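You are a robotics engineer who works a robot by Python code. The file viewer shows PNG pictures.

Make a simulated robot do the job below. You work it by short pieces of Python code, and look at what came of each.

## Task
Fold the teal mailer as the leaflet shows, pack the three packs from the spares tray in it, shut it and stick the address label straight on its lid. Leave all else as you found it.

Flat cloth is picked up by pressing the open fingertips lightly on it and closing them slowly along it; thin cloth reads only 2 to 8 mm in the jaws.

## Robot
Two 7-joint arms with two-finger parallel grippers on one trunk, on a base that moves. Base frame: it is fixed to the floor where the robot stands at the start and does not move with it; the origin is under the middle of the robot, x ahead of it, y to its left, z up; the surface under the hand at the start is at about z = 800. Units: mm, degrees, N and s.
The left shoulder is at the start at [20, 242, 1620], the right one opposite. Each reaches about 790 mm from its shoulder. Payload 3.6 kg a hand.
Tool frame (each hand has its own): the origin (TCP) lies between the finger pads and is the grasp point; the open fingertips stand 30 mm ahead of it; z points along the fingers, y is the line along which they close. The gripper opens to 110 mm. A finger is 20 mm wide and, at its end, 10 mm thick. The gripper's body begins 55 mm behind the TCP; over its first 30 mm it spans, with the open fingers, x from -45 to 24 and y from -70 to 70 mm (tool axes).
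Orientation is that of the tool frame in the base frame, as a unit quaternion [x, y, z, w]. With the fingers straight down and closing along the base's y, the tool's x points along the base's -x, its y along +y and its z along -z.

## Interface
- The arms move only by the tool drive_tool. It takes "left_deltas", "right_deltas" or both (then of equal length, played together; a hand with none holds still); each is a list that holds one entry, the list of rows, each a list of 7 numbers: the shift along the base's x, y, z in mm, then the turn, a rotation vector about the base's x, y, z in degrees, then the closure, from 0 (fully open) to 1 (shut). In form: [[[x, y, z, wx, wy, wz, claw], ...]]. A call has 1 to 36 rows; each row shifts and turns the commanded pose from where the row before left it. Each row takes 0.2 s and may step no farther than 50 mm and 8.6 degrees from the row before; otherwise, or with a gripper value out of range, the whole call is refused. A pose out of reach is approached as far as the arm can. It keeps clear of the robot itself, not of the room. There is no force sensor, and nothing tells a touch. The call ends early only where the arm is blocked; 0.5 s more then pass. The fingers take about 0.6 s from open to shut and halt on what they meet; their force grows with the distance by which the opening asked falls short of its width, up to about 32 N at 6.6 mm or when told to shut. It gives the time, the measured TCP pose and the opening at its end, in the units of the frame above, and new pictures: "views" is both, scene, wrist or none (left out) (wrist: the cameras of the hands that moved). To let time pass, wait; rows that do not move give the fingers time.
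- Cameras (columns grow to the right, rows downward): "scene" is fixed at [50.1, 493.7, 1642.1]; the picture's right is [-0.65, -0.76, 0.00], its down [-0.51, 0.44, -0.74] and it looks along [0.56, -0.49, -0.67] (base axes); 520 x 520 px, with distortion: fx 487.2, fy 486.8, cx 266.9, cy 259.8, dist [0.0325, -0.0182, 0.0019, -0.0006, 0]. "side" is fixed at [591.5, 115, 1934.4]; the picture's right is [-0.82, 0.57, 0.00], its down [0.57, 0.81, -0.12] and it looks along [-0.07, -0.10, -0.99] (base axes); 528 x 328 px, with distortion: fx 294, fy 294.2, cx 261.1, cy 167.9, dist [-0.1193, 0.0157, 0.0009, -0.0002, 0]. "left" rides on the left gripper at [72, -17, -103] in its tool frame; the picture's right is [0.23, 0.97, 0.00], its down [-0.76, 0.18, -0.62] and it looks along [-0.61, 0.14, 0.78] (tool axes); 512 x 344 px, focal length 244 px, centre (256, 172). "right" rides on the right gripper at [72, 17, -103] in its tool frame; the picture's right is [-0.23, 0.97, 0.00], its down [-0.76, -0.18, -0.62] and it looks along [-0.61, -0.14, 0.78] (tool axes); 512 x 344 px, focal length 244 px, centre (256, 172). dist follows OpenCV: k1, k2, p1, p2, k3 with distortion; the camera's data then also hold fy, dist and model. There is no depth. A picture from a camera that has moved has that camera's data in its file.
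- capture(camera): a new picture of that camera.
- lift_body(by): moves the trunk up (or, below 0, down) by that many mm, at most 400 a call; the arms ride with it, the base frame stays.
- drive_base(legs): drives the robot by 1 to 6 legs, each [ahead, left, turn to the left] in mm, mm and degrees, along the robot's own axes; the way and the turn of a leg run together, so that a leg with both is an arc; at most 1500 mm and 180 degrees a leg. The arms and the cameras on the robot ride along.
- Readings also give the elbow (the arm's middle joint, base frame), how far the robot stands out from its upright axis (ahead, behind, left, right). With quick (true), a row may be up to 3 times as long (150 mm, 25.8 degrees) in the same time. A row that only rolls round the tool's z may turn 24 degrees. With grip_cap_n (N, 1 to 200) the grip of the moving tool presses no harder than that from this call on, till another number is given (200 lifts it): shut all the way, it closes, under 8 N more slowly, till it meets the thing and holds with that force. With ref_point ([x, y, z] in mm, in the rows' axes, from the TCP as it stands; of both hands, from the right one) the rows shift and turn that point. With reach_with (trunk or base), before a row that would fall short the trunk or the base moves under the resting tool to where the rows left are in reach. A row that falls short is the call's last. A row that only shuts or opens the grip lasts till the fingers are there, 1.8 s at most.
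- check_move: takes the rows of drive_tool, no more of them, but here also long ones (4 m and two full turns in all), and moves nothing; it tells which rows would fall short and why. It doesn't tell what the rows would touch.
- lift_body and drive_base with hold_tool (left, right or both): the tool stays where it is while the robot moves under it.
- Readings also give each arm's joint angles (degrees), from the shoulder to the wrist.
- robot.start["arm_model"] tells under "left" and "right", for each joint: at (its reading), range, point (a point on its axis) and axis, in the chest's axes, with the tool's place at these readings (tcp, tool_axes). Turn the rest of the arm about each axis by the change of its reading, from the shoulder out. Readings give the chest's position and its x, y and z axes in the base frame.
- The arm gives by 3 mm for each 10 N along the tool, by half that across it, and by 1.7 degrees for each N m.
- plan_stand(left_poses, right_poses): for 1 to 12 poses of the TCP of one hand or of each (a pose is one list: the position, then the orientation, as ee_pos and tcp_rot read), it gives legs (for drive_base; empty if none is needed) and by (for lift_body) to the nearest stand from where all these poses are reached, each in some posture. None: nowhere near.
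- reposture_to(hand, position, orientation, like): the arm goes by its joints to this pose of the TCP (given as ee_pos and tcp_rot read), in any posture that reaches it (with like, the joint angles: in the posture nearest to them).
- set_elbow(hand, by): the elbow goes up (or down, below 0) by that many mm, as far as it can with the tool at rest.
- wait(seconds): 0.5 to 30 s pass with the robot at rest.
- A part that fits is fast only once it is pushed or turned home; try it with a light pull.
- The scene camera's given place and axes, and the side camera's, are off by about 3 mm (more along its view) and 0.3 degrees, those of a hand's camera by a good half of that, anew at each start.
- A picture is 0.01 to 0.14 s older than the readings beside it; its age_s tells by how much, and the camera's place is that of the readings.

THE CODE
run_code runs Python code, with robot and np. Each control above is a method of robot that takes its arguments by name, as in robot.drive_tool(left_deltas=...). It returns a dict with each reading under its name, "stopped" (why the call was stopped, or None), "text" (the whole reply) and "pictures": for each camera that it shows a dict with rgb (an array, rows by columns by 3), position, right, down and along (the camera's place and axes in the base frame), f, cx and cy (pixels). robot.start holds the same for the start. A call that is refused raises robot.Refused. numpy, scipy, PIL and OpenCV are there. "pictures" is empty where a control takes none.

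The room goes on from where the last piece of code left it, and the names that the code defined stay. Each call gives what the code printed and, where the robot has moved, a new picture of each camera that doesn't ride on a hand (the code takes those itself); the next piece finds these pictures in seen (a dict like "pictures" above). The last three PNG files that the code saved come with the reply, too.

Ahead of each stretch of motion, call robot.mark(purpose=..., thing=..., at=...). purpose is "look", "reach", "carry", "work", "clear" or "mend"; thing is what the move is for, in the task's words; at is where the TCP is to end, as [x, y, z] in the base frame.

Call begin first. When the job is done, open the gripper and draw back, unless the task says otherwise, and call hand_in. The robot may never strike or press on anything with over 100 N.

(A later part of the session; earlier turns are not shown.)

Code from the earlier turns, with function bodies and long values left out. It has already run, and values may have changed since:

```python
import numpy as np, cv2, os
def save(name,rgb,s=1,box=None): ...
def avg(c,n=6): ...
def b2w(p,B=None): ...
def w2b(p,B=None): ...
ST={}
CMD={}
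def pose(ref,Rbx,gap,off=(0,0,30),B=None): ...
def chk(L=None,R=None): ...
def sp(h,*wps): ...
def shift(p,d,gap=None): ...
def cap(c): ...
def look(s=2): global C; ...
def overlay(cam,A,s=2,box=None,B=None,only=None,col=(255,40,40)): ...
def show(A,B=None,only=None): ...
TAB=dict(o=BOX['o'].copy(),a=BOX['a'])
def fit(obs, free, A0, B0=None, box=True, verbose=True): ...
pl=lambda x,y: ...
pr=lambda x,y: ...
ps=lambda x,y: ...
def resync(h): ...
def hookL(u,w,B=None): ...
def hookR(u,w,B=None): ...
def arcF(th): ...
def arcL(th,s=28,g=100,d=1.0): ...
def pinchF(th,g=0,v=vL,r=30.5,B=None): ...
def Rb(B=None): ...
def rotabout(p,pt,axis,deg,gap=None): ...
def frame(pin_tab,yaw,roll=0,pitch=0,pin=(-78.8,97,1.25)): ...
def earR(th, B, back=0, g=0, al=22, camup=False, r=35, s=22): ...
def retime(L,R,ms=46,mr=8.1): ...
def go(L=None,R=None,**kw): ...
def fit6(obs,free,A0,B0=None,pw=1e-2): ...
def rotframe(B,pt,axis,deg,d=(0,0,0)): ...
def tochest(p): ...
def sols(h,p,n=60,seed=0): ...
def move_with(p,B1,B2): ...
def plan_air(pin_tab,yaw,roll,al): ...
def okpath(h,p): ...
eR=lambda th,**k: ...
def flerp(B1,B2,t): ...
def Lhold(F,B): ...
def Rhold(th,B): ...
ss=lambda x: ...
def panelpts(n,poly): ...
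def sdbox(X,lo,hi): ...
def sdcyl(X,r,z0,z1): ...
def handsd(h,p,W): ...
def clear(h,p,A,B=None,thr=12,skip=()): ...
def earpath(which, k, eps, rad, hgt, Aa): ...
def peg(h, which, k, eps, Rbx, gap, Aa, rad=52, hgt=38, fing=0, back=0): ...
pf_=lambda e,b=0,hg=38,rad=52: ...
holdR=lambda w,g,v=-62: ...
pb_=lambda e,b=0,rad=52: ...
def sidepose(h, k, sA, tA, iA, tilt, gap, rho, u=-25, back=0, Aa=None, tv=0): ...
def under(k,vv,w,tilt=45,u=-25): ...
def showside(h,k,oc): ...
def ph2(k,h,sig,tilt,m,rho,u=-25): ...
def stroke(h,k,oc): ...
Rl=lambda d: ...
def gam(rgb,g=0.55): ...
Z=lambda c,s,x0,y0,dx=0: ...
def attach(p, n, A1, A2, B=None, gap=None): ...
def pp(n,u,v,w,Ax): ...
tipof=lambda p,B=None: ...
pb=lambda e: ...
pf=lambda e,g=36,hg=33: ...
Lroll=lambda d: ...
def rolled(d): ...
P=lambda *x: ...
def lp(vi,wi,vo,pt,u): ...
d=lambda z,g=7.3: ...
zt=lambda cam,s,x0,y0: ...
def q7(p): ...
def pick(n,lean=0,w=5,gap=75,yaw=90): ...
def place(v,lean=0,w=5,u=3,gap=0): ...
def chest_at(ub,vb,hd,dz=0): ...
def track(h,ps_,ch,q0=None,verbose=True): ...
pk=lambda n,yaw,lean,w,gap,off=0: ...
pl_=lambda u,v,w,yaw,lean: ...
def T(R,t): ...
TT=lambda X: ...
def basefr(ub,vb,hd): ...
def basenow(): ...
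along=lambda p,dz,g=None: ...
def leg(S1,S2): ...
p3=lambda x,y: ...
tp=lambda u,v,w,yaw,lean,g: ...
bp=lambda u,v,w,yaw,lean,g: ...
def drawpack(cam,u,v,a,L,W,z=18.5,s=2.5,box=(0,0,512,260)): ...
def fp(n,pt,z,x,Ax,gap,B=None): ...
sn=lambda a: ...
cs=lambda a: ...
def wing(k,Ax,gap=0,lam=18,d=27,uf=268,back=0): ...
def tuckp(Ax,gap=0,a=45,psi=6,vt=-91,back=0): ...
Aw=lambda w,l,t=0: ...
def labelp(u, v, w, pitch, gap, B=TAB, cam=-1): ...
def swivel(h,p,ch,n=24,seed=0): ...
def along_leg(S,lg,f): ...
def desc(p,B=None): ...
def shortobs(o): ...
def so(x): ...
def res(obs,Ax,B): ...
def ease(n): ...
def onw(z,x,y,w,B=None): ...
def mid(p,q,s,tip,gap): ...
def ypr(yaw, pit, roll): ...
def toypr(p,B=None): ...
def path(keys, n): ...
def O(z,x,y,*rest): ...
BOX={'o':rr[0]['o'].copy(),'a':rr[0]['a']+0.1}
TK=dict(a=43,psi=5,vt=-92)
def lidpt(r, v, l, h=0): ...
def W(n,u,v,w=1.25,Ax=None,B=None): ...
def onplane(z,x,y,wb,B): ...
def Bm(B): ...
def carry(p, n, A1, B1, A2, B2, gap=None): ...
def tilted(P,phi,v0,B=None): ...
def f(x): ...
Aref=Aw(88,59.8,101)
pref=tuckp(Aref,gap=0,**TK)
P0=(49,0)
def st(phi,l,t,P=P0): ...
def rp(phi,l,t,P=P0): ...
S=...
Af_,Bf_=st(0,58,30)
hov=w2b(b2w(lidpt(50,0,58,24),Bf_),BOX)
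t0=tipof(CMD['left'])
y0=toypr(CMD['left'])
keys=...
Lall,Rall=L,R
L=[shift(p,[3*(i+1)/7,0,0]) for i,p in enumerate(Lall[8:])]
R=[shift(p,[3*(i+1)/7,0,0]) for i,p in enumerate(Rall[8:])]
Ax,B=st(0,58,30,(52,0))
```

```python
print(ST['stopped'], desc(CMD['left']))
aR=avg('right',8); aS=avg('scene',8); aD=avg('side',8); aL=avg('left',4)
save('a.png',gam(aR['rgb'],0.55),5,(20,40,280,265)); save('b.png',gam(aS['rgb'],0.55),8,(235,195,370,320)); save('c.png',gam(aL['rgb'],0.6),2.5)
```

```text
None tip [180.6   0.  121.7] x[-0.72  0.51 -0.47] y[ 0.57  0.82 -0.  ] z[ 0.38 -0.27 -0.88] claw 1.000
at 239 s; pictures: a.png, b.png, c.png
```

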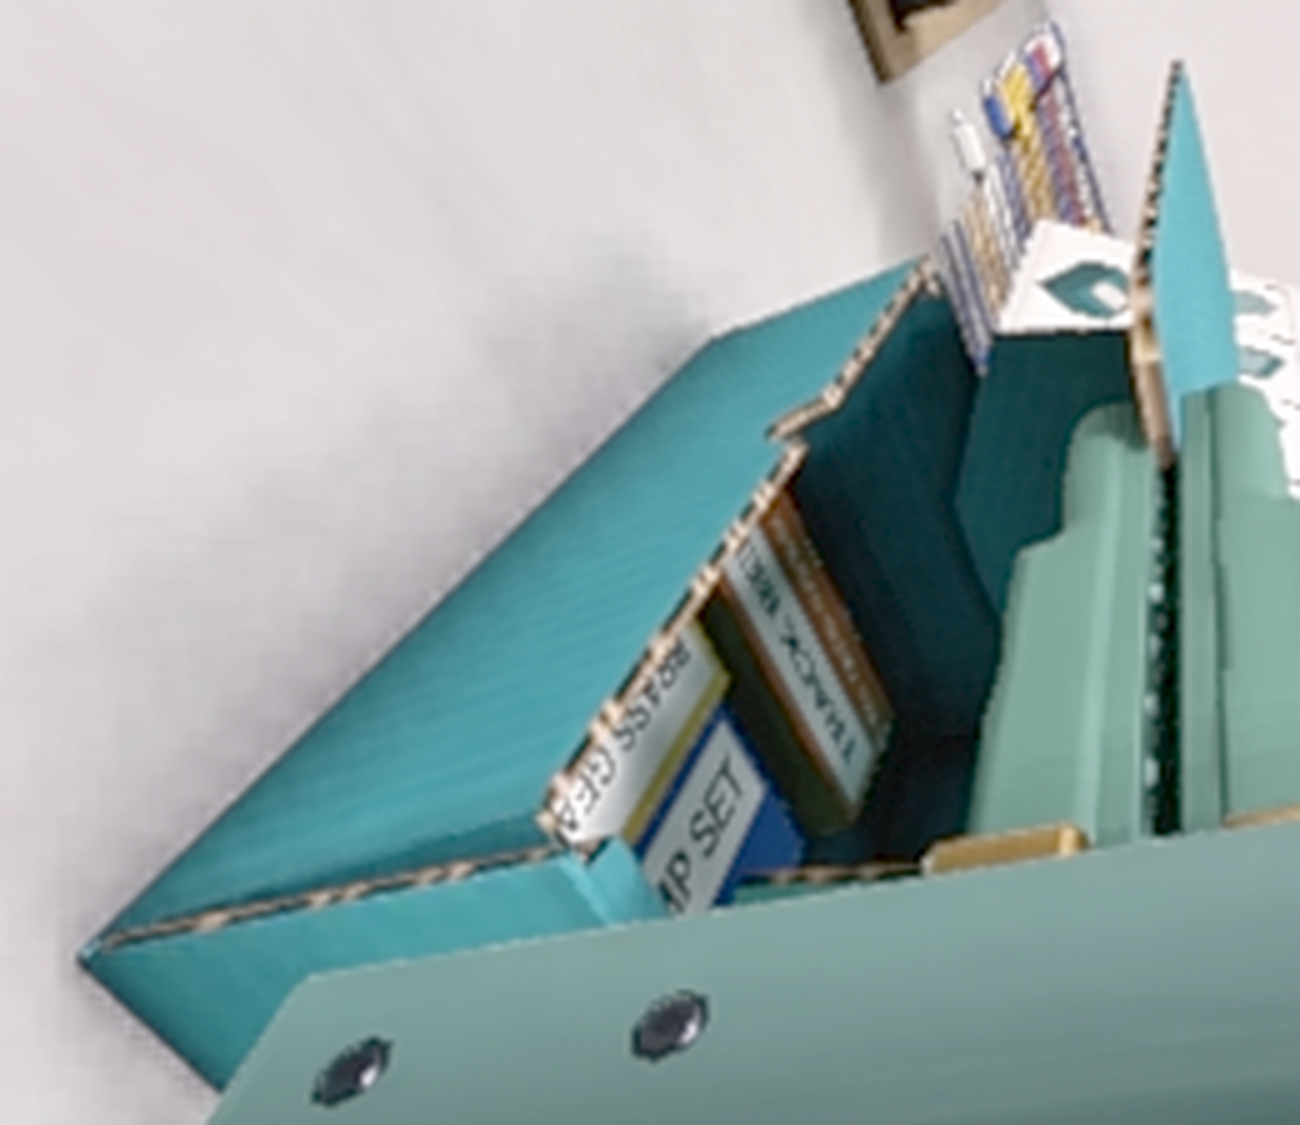

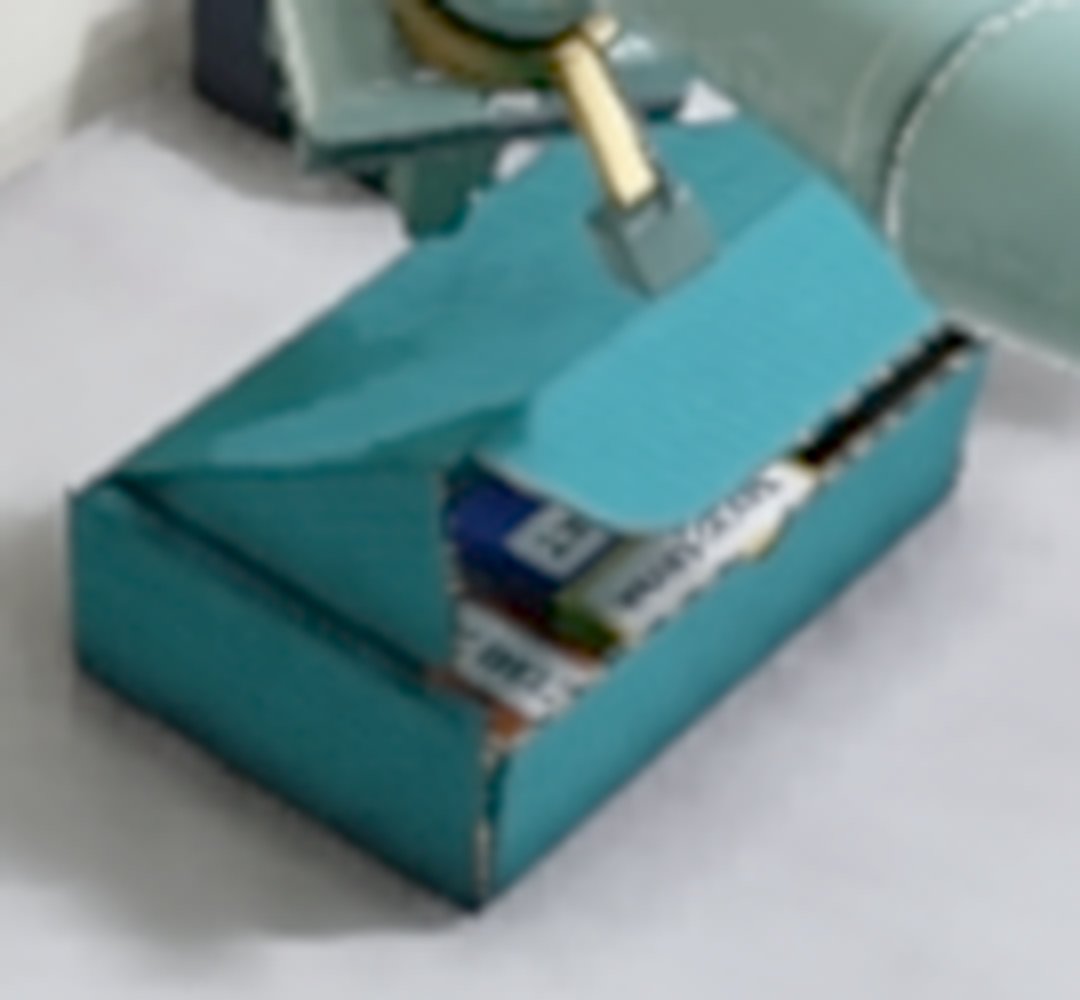

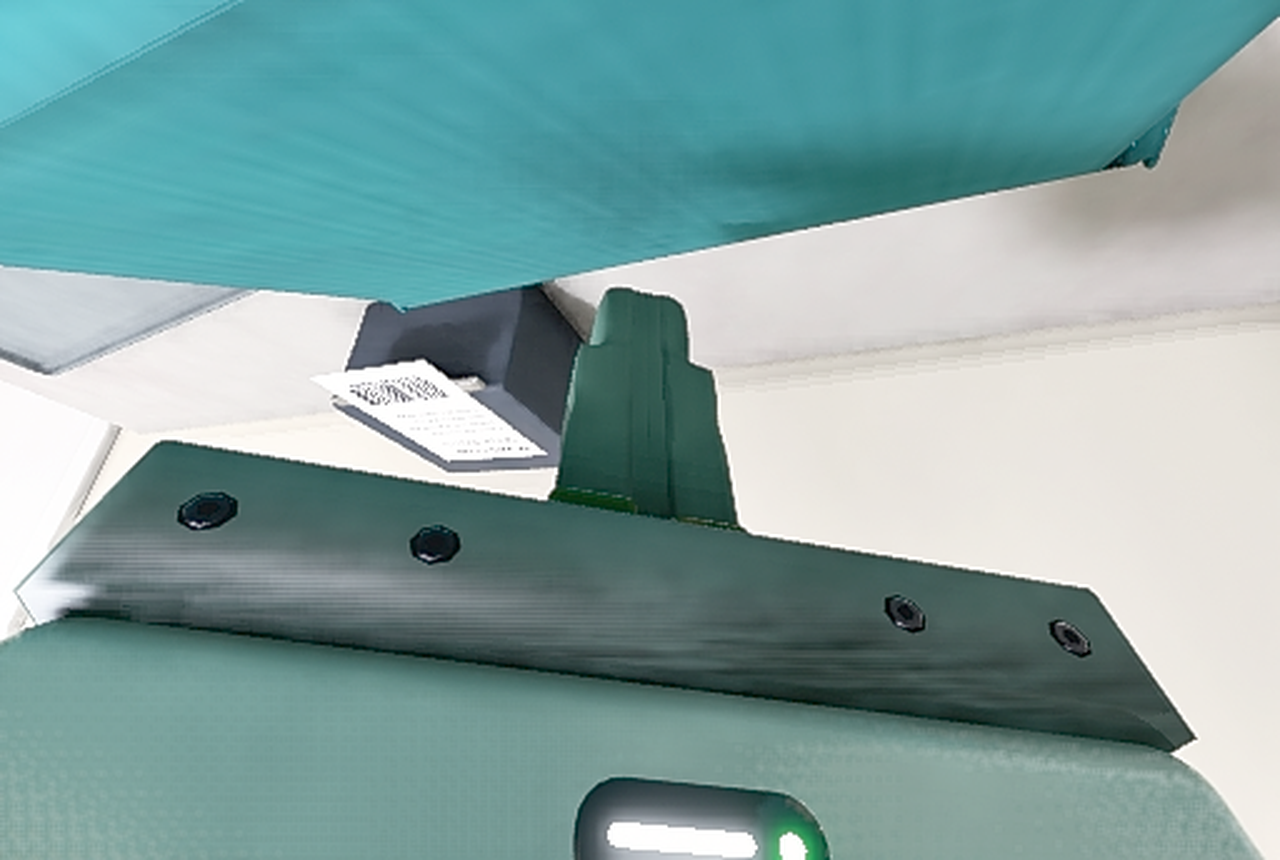

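```python
CL1=aL
zr=zt(aR,5,20,40); zs=zt(aS,8,235,195); zl=zt(aL,2.5,0,0)
oR=[O(zr,928,262,'F',-151.3,119.3,1.2),O(zr,545,818,'F',-151.3,-119.3,1.2),O(zr,705,345,'F',-78.8,121,0),O(zr,78,958,'sR',-78.5,-122.7,0),O(zr,990,335,'wL',277,176,1.2),O(zr,552,858,'sR',-78.5,-195,0),O(zr,1180,62,'tuck',371,95,0)]
oS=[O(zs,70,492,'sL',78.5,195,0),O(zs,78,665,'sL',78.5,122.7,0),O(zs,475,912,'sL',-78.5,122.7,0),O(zs,480,708,'sL',-78.5,195,0),O(zs,985,345,'F',-151.3,-119.3,0),O(zs,470,452,'lid',307,110,0),O(zs,450,662,'wL',277,176,0),O(zs,955,495,'F',-78.8,-121,0)]
oL=[O(zl,400,311,'sR',78.5,-195,0),O(zl,1153,167,'sL',78.5,195,0)]
Af=Aw(88,58,30); Af['F']=85.5
Bc=tilted((52,0),0,0); Bc={'o':Bc['o'],'a':Bc['a']}
print('model',TT(Bc['o']),Bc['a']-TAB['a'])
rr=fit(oR,['lid','tuck','F'],Af,Bc); rs=fit(oS,['lid','F'],Af,Bc); rl=fit(oL,[],Af,Bc)
r6=fit6(oR+oS+oL,['lid','tuck','F'],Af,Bc)
```

```text
model [165.9 -35.7   0. ] 0.5410011822924261
box in table frame [168.2 -35.7] yaw 0.1 {'lid': np.float64(58.3), 'tuck': np.float64(29.3), 'F': np.float64(86.1)} res mm [[-0.9, 1.1], [0.5, -1.5], [0.1, -1.7], [-0.5, 0.4], [-0.7, -0.3], [0.3, 0.6], [0.2, 1.3]]
box in table frame [169.2 -45. ] yaw -0.28 {'lid': np.float64(59.0), 'F': np.float64(86.2)} res mm [[0.5, -1.0], [0.3, -0.5], [-0.8, 0.0], [0.5, 7.8], [1.2, -4.2], [-4.0, -0.1], [1.6, 1.2], [-1.1, 0.1]]
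box in table frame [168.1 -39.8] yaw -0.4 {} res mm [[1.0, -1.3], [-0.8, -0.3]]
o [166.5 -40.8   3.4] yaw,roll,pitch [-0.1 -0.1 -0.2] {'lid': 59.0, 'tuck': 30.4, 'F': 85.8} res [[1.4, 0.2], [0.0, -0.6], [1.5, -2.3], [-3.0, 1.8], [0.1, -0.2], [-0.0, 1.9], [-0.0, -0.1], [-0.6, -0.2], [-0.6, 0.7], [-0.9, 1.0], [0.3, 8.2], [1.7, -3.9], [-4.4, -0.1], [1.4, 1.6], [-0.9, 0.7], [-0.9, 0.7], [-0.4, 0.9]]
at 239 s; pictures: none, as the robot has not moved
```

```python
def boxat(u,v,yaw): return {'o':b2w([u,v,0],TAB),'a':TAB['a']+yaw}
BOX0=dict(BOX)
BOX=boxat(168,-37.3,0.0)
Anow=Aw(88,58.3,29.5); Bnow=dict(BOX); pR0=[x.copy() if hasattr(x,'copy') else x for x in CMD['right']]
def onlid(r,v,l,M,h=0,gap=0,rnd=2.0):
    n=lidpt(r,v,l,1)-lidpt(r,v,l,0)
    off=10*abs(n@M[:,0])+(10+gap/2)*abs(n@M[:,1])-rnd
    return pose(lidpt(r,v,l,off+h),M,gap)
M=ypr(-33,60,0)
pL0=onlid(58,-10,58.3,M,-1.0); pLa=onlid(56,-8,58.3,M,10)
print(desc(CMD['left']),'\n',desc(pL0),clear('left',pL0,Anow,BOX,25))
n=11
L=sp('left',(pLa,2),(pL0,2)); R=[pR0]*4; SS=[(Anow,Bnow)]*4
for s in ease(n):
    Ax=Aw(88,58.3+1.7*s,29.5+72*s); B=boxat(168-92*s,-37.3,0)
    q=carry(pL0,'lid',Anow,Bnow,Ax,B); L.append(q); R.append(carry(pR0,'tuck',Anow,Bnow,Ax,B)); SS.append((Ax,B))
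for l,r,(Ax,B) in zip(L,R,SS):
    print('R',tipof(r,B),'L',tipof(l,B),clear('left',l,Ax,B,18),'|',clear('right',r,Ax,B,8,skip=('tuck',)))
chk(L,R)
```

```text
tip [ 47.7   2.1 121.7] x[-0.73  0.5  -0.47] y[ 0.57  0.82 -0.  ] z[ 0.39 -0.27 -0.88] claw 1.000 
 tip [ 34.3 -10.  112. ] x[-0.73  0.47 -0.5 ] y[0.54 0.84 0.  ] z[ 0.42 -0.27 -0.87] claw 1.000 f+/lid:1 f-/lid:-1 bar/lid:16 bar/tuck:16 cam/tuck:10
R [-97.4 -91.3 157.8] L [ 45.6  -2.5 121.4] f+/lid:14 f-/lid:11 | 
R [-97.4 -91.3 157.8] L [ 41.8  -8.  120.3] f+/lid:11 f-/lid:8 | 
R [-97.4 -91.3 157.8] L [ 37.2  -9.5 115.8] f+/lid:5 f-/lid:2 cam/tuck:14 | 
R [-97.4 -91.3 157.8] L [ 34.3 -10.  112. ] f+/lid:1 f-/lid:-1 bar/lid:16 bar/tuck:16 cam/tuck:10 | 
R [-97.6 -91.3 154. ] L [ 34.2 -10.  112. ] f+/lid:1 f-/lid:-1 bar/lid:16 bar/tuck:16 cam/tuck:13 | 
R [-97.5 -91.3 149.3] L [ 34.1 -10.  111.9] f+/lid:1 f-/lid:-1 bar/lid:16 bar/tuck:16 cam/tuck:16 | 
R [-96.7 -91.3 143.8] L [ 34.  -10.  111.7] f+/lid:1 f-/lid:-1 bar/lid:16 bar/tuck:16 | 
R [-95.2 -91.3 137.9] L [ 33.9 -10.  111.6] f+/lid:1 f-/lid:-1 bar/lid:16 bar/tuck:16 | 
R [-92.7 -91.3 132. ] L [ 33.8 -10.  111.4] f+/lid:1 f-/lid:-1 bar/lid:16 bar/tuck:16 | 
R [-89.5 -91.3 126.3] L [ 33.7 -10.  111.3] f+/lid:1 f-/lid:-1 bar/lid:16 bar/tuck:16 | 
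R [-85.6 -91.3 121.3] L [ 33.5 -10.  111.2] f+/lid:1 f-/lid:-1 bar/lid:16 bar/tuck:16 | 
R [-81.5 -91.3 117.2] L [ 33.4 -10.  111. ] f+/lid:1 f-/lid:-1 bar/lid:16 bar/tuck:16 | f-/wR:4
R [-77.3 -91.3 114. ] L [ 33.3 -10.  110.9] f+/lid:1 f-/lid:-1 bar/lid:16 bar/tuck:16 | f-/wR:1
R [-73.6 -91.3 111.7] L [ 33.2 -10.  110.8] f+/lid:1 f-/lid:-1 bar/lid:16 bar/tuck:16 | f-/wR:-0
R [-70.4 -91.3 110.2] L [ 33.2 -10.  110.7] f+/lid:1 f-/lid:-1 bar/lid:16 bar/tuck:16 | f-/wR:-0
left 15 max step 10.5 1.2
right 15 max step 9.7 8.2
every row is in reach
at 239 s; pictures: scene, side
```

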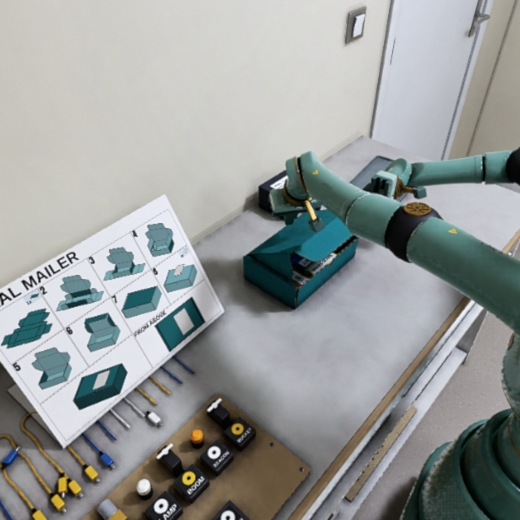

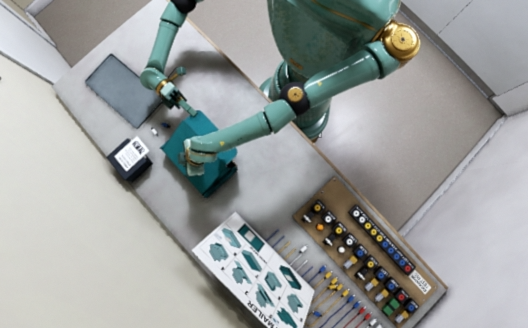

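```python
robot.mark(purpose="work",thing="hold the mailer down and fold its tuck flap",at=[float(x) for x in R[-1][0]])
Lall,Rall=L,R
go(L[:10],R[:10])
Ax,B=SS[9]; look(); show(Ax,B)
```

```text
left tip [-20.1  -8.6 115.8] err [-2.8  1.2  4.5] rot [ 0.2 -0.1  0.4] gap 0.0 / 0.0 q [  91.    4. -102.   65.   90.  -57.   43.] elb [-305.  261.  374.]
right tip [-140.1  -94.6  125.6] err [ 0.7 -3.3 -0.8] rot [0.1 0.2 0.4] gap 1.7 / 0.0 q [ 43.  45. -54.  76. -50.  75. 106.] elb [-370. -435.  225.]
at 241 s; pictures: scene, side, a.png, b.png, c.png
```

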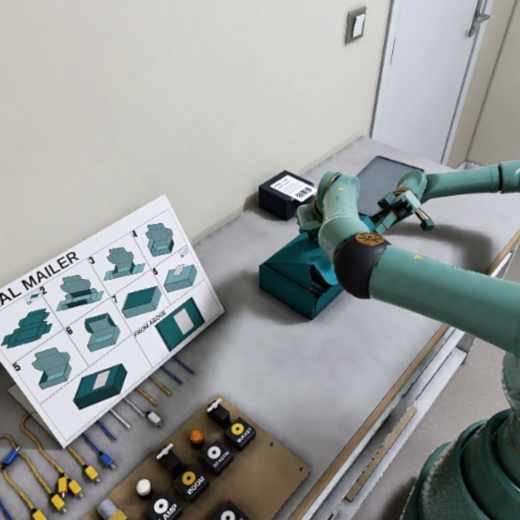

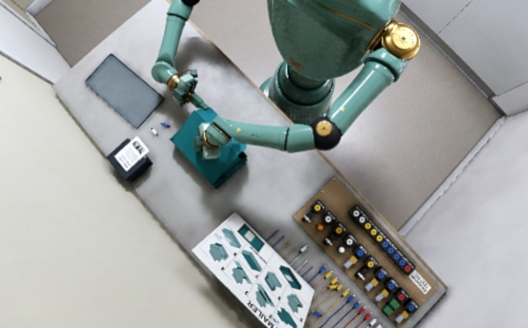

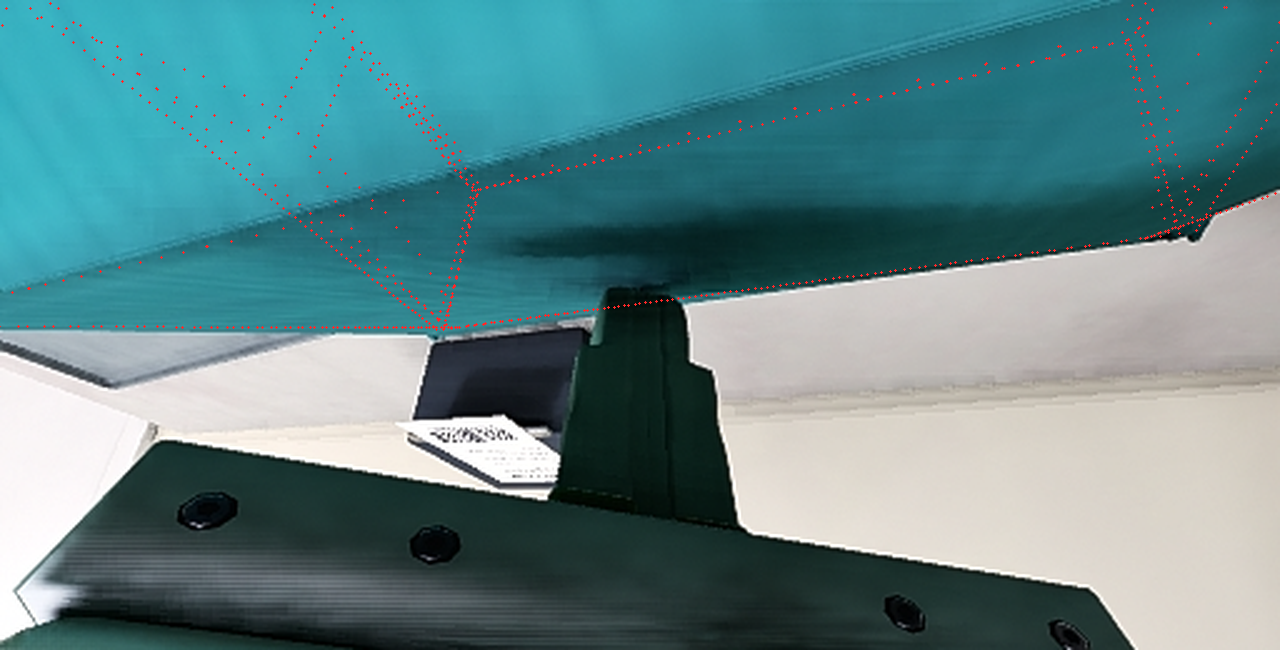

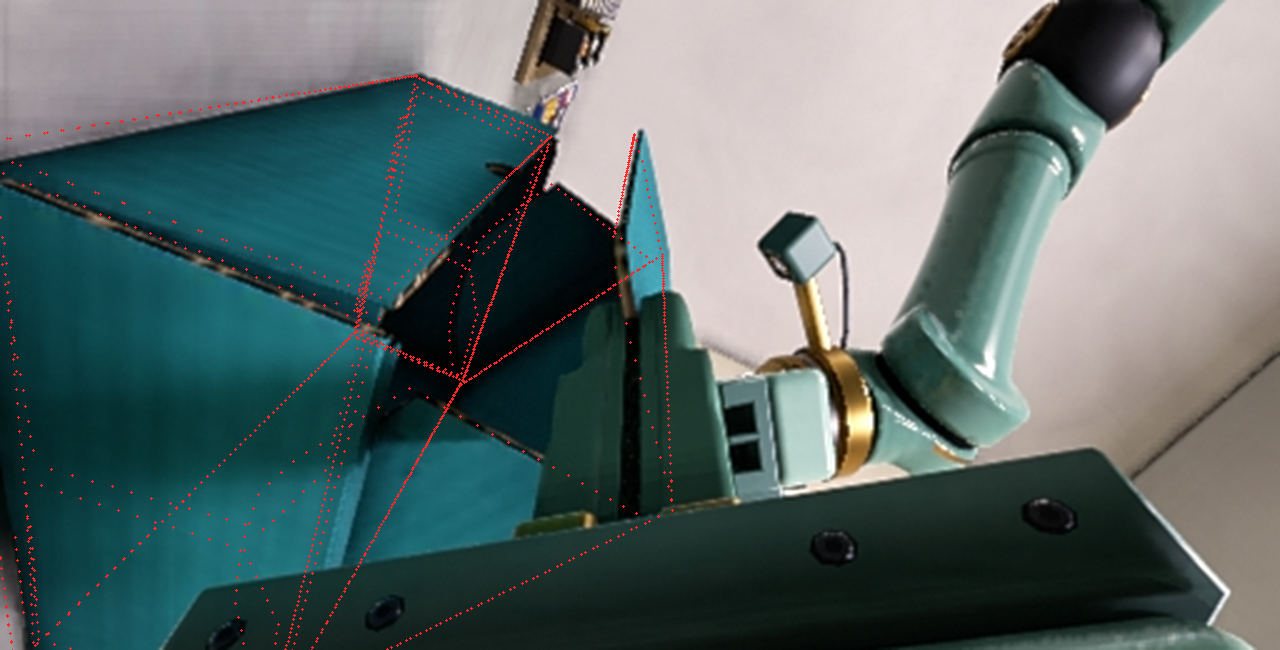

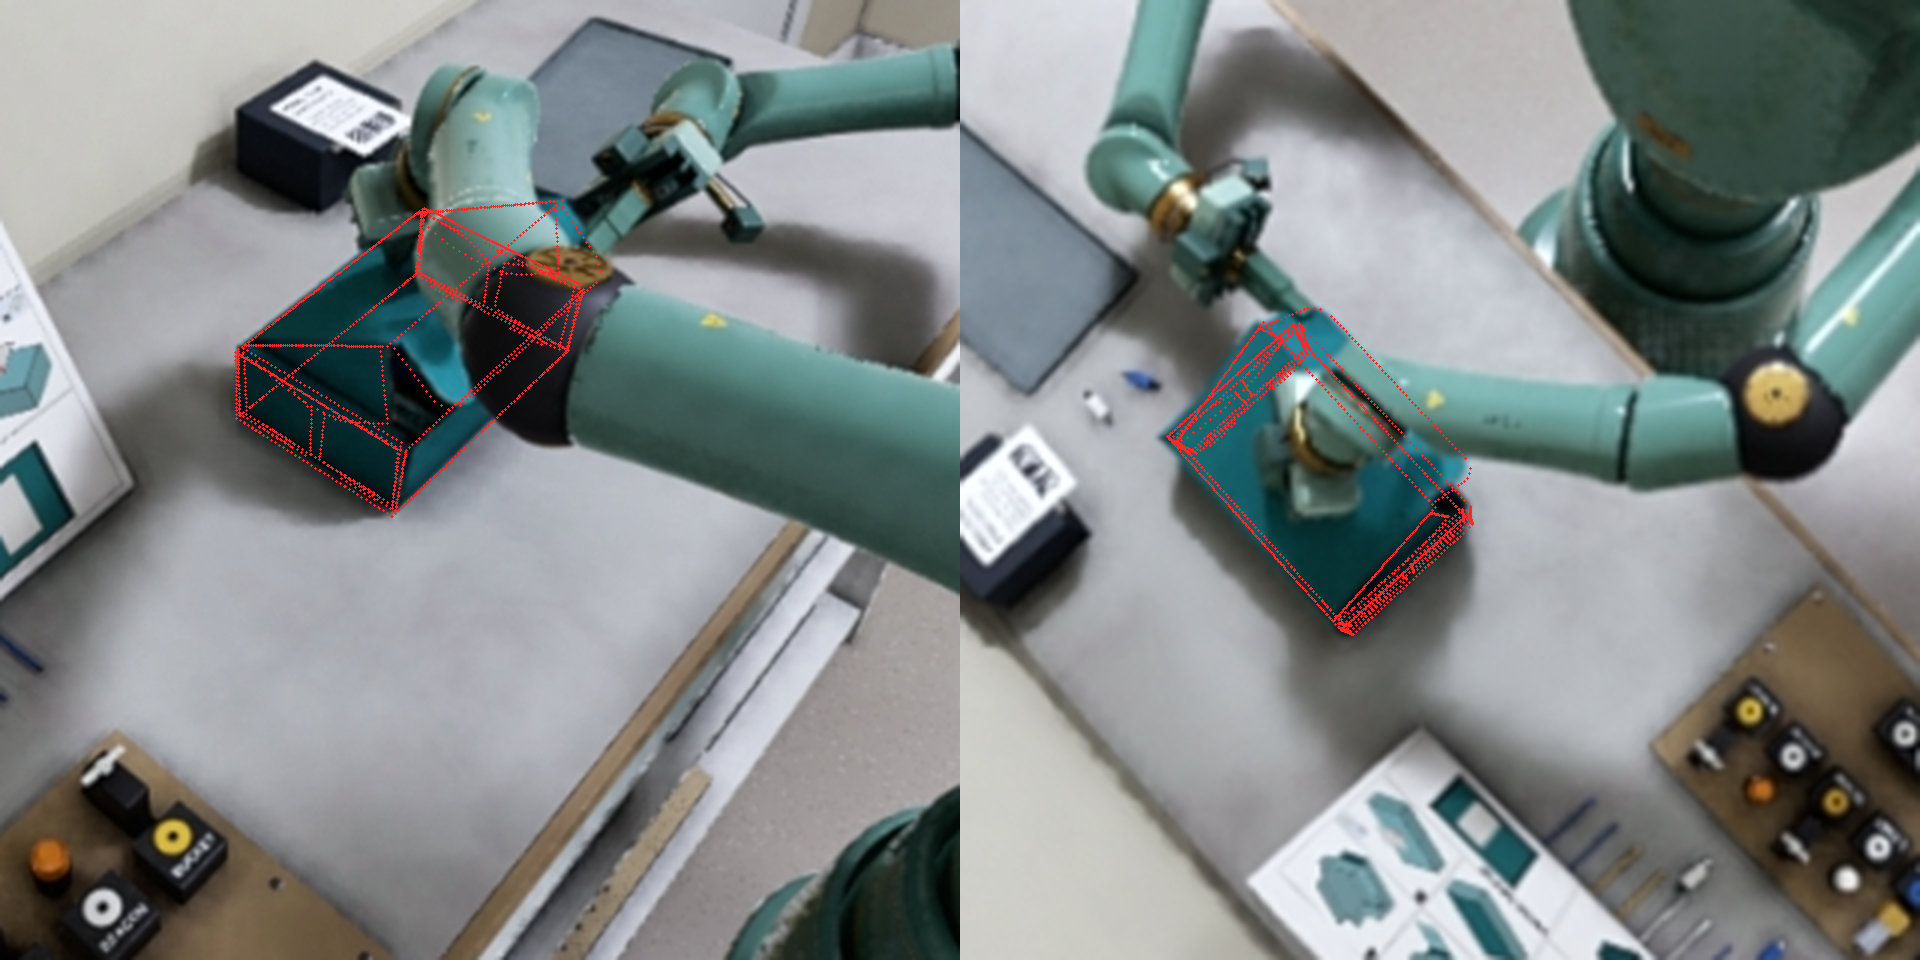

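```python
go(Lall[10:],Rall[10:])
Ax,B=SS[-1]; BOX=dict(B); look(); show(Ax,B)
```

```text
left tip [-61.2  -9.5 116.5] err [-2.6  0.3  5.8] rot [ 0.2 -0.3  0.5] gap 0.0 / 0.0 q [  94.    9. -106.   80.   82.  -57.   58.] elb [-309.  282.  384.]
right tip [-163.2  -93.3  110.2] err [-0.7 -2.  -0.1] rot [0.1 0.5 0.1] gap 1.7 / 0.0 q [ 35.  46. -48.  84. -53.  68.  78.] elb [-397. -443.  212.]
at 243 s; pictures: scene, side, a.png, b.png, c.png
```

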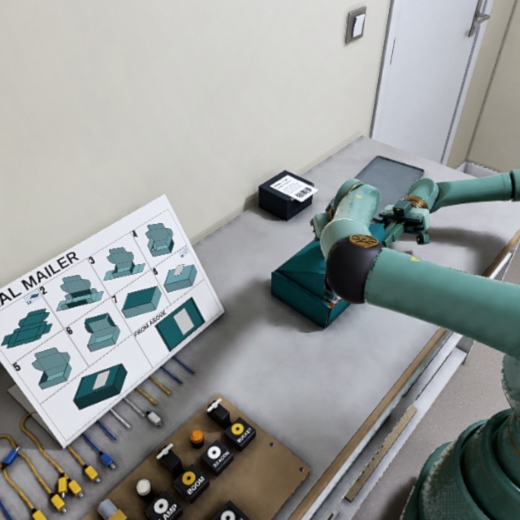

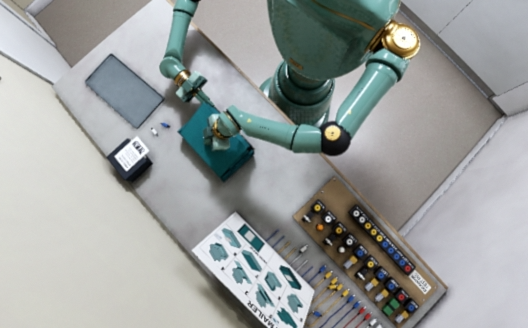

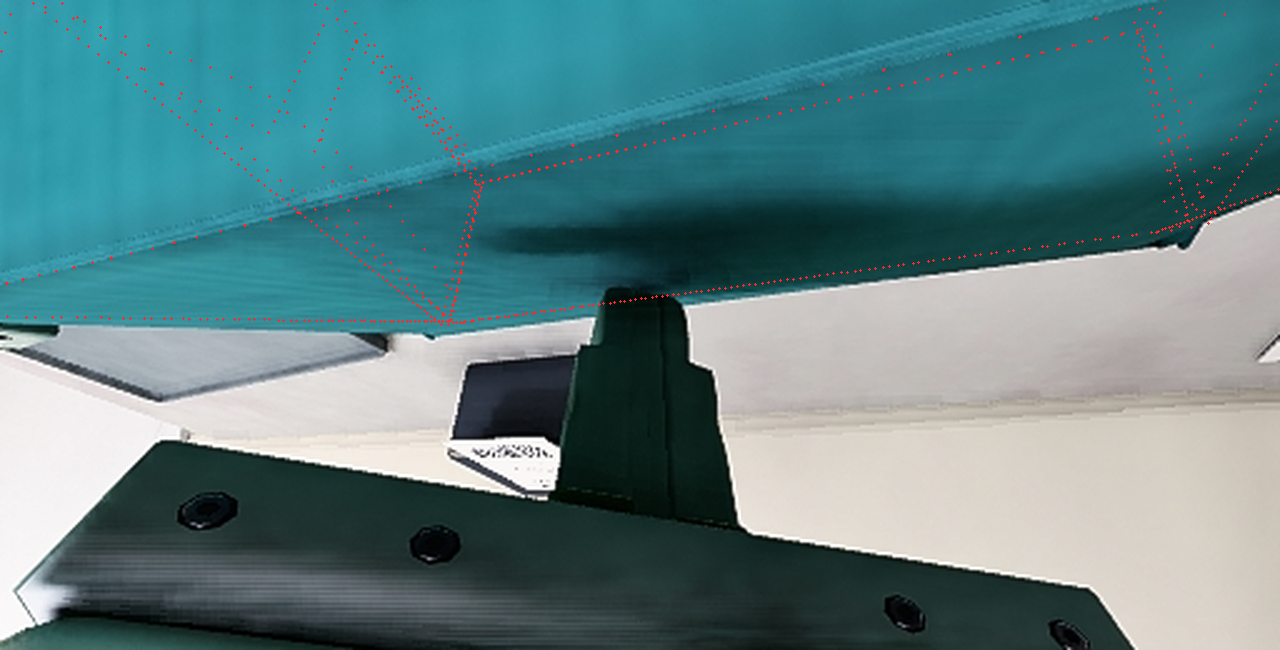

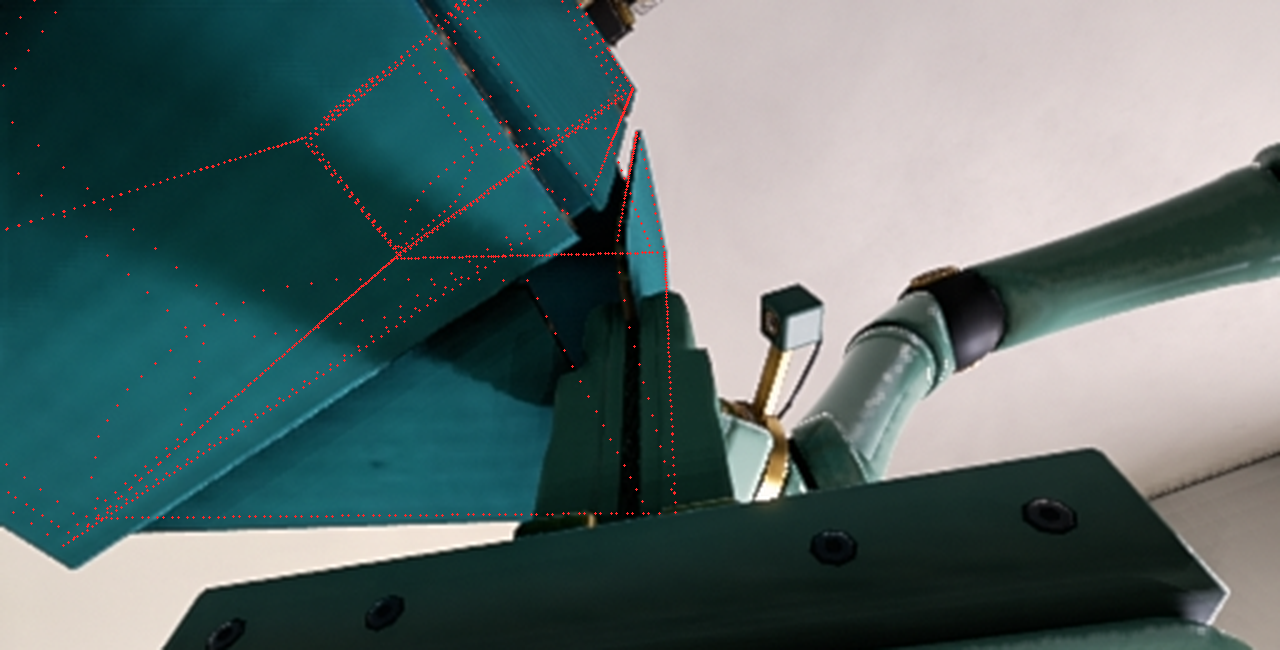

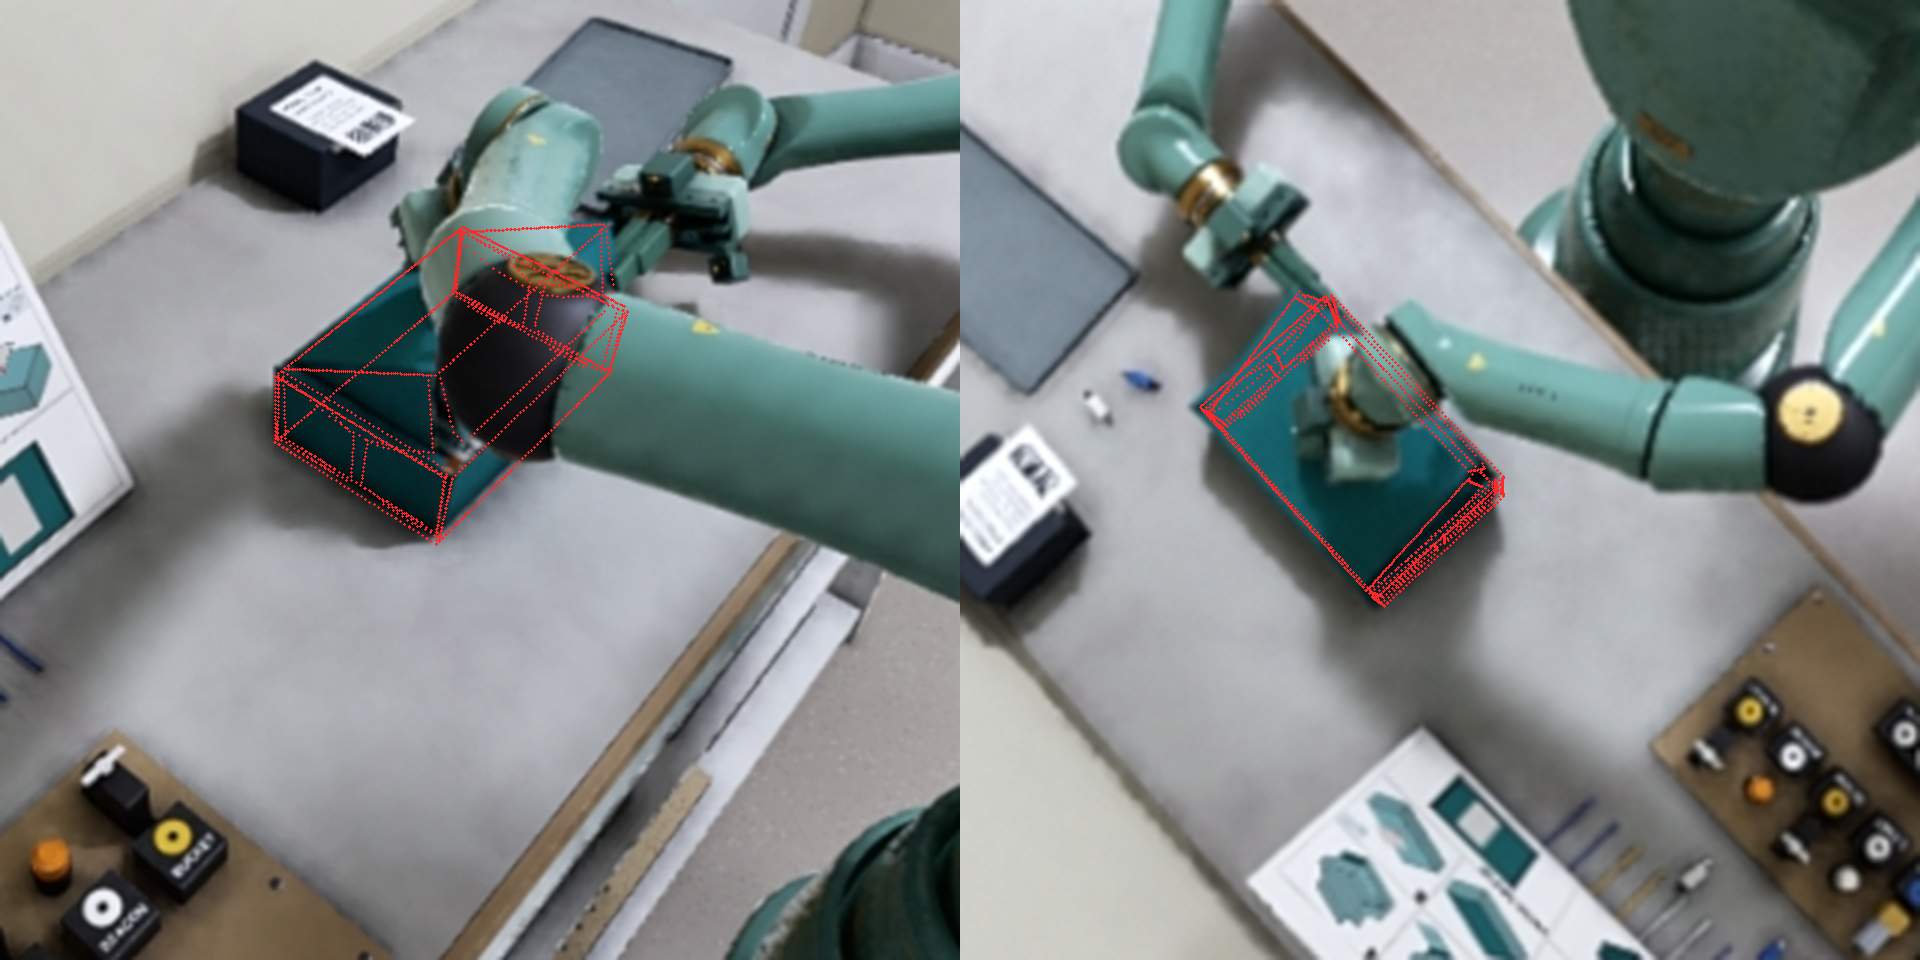

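```python
aR=avg('right',10); aS=avg('scene',8)
save('a.png',gam(aR['rgb'],0.5),9,(190,20,300,160)); save('b.png',gam(aR['rgb'],0.55),4,(0,0,300,260)); save('c.png',gam(aS['rgb'],0.55),10,(262,245,372,335))
```

```text
at 243 s; pictures: a.png, b.png, c.png
```

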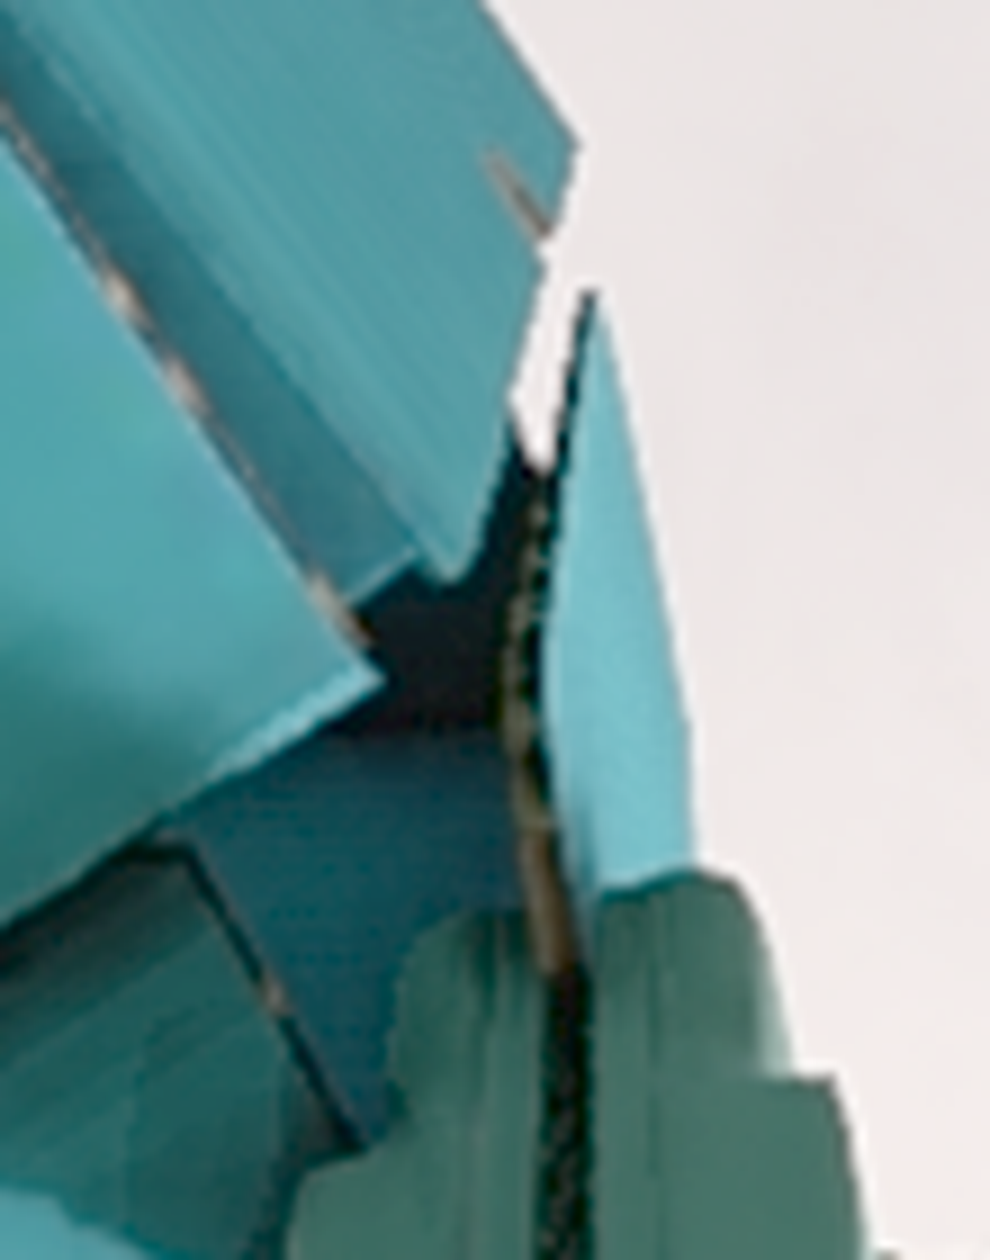

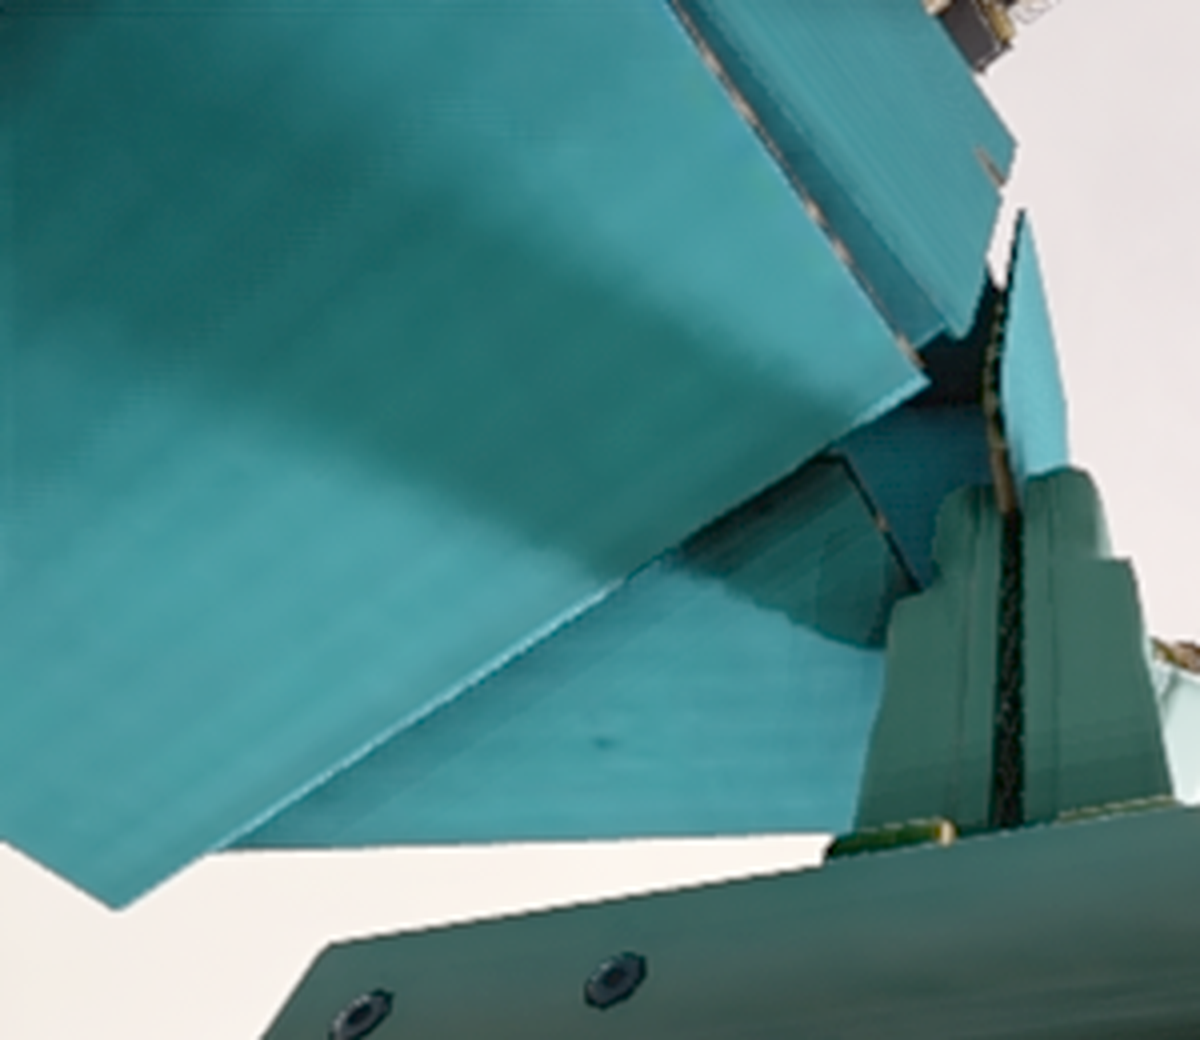

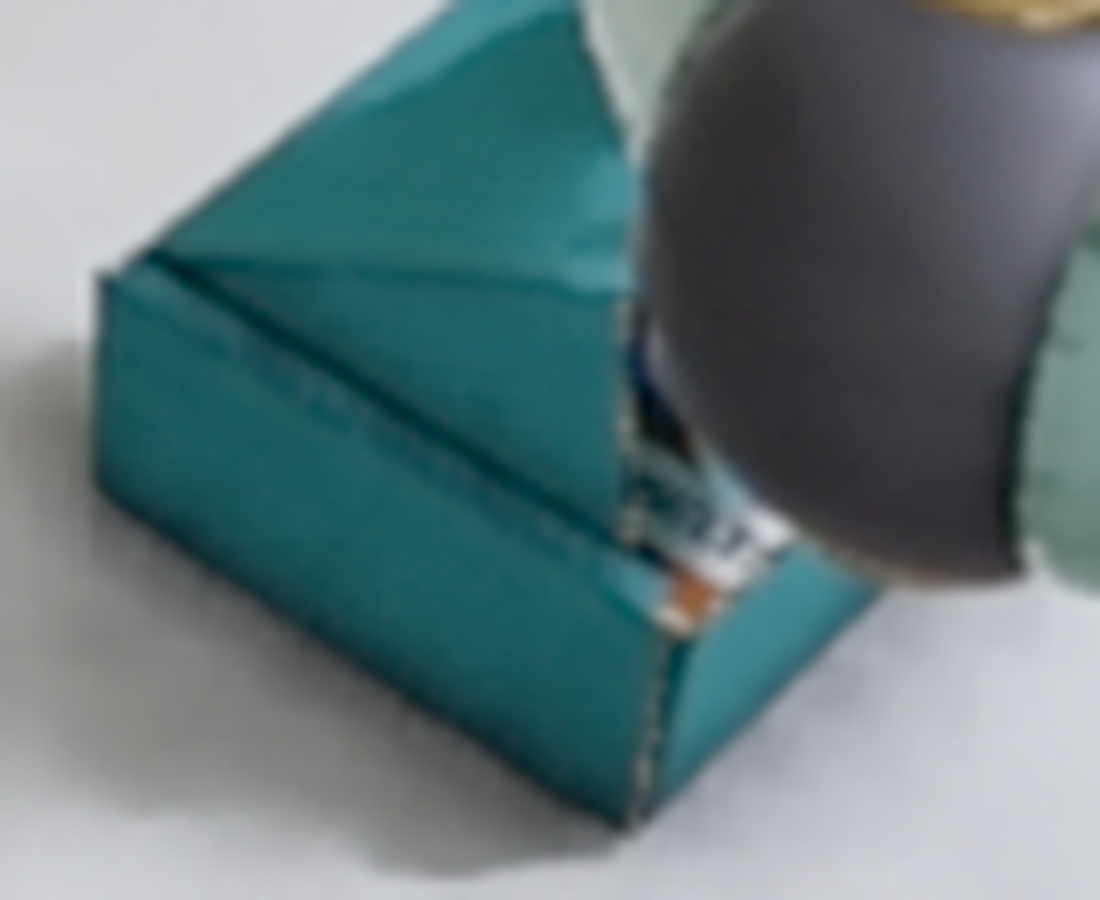

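```python
zr=zt(aR,9,190,20); zb=zt(aR,4,0,0)
def onv(z,x,y,v,B=None):
    B=B or BOX
    o=z(x,y); cam=o[0]; px=np.ravel(o[1:])
    c=np.array(cam['position'],float); d=np.array(cam['along'])+np.array(cam['right'])*(px[0]-cam['cx'])/cam['f']+np.array(cam['down'])*(px[1]-cam['cy'])/cam['f']
    a=w2b(c,B); dd=w2b(c+d,B)-a
    return a+dd*(v-a[1])/dd[1]
print('cam',w2b(np.array(aR['position']),BOX))
print('wall L',onv(zr,578,145,120),'wall R',onv(zr,452,585,-120),onv(zr,470,555,-115))
print('side wall top front',onv(zr,385,682,-124),'back',onv(zb,117,910,-124))
print('notch',onv(zr,552,238,12),onv(zr,545,265,-12))
for v in (85,90,95): print('flap L',onv(zr,598,300,v))
for v in (-80,-85,-90): print('flap R',onv(zr,545,620,v))
print('flap hinge L',onv(zr,690,725,108),'wing corner',onv(zr,185,850,-114),'finger',onv(zr,620,890,-92))
Ax=SS[-1][0]
print('model flap outer edge',pp('tuck',373,0,0,Ax),'hinge',pp('tuck',307,0,0,Ax),'wall outer top',pp('F',-151.3,0,0,Ax),pp('F',-151.3,0,2.5,Ax),pp('wR',277,-176,0,Ax))
o6=[O(zr,578,145,'F',-151.3,120,0),O(zr,452,585,'F',-151.3,-120,0),O(zr,385,682,'sR',-78.5,-196,0),O(zb,117,910,'sR',78.5,-196,0),O(zr,185,850,'wR',277,-176,0),O(zr,690,725,'tuck',307,108,0),O(zr,598,300,'tuck',372,93,0),O(zr,545,620,'tuck',373,-86,0)]
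r6=fit6(o6,['lid','tuck','F'],Ax,BOX,pw=0.3)
```

```text
cam [-105.63 -233.66   58.6 ]
wall L [-84.12 120.    75.07] wall R [ -83.11 -120.     76.97] [ -83.76 -115.     77.01]
side wall top front [ -78.47 -124.     78.47] back [  82.4 -124.    79.5]
notch [-84.17  12.    75.58] [-84.55 -12.    75.44]
flap L [-79.06  85.    89.94]
flap L [-78.64  90.    90.43]
flap L [-78.22  95.    90.92]
flap R [-79.33 -80.    88.68]
flap R [-80.19 -85.    87.7 ]
flap R [-81.04 -90.    86.73]
flap hinge L [-57.89 108.   150.73] wing corner [ -60.94 -114.     82.15] finger [-76.17 -92.   103.97]
model flap outer edge [-78.17   0.    89.41] hinge [-57.23   0.   152.  ] wall outer top [-84.5    0.    73.54] [-82.01   0.    73.69] [ -62.02 -115.48   81.25]
o [ 77.  -39.3   2.9] yaw,roll,pitch [-0.2  0.3  0.3] {'lid': 61.3, 'tuck': 100.2, 'F': 86.6} res [[-0.4, 0.8], [0.7, -0.5], [-0.6, -0.2], [-0.1, -0.5], [-0.2, -0.2], [0.7, 0.1], [-0.4, -1.5], [0.4, 2.2]]
at 243 s; pictures: none, as the robot has not moved
```

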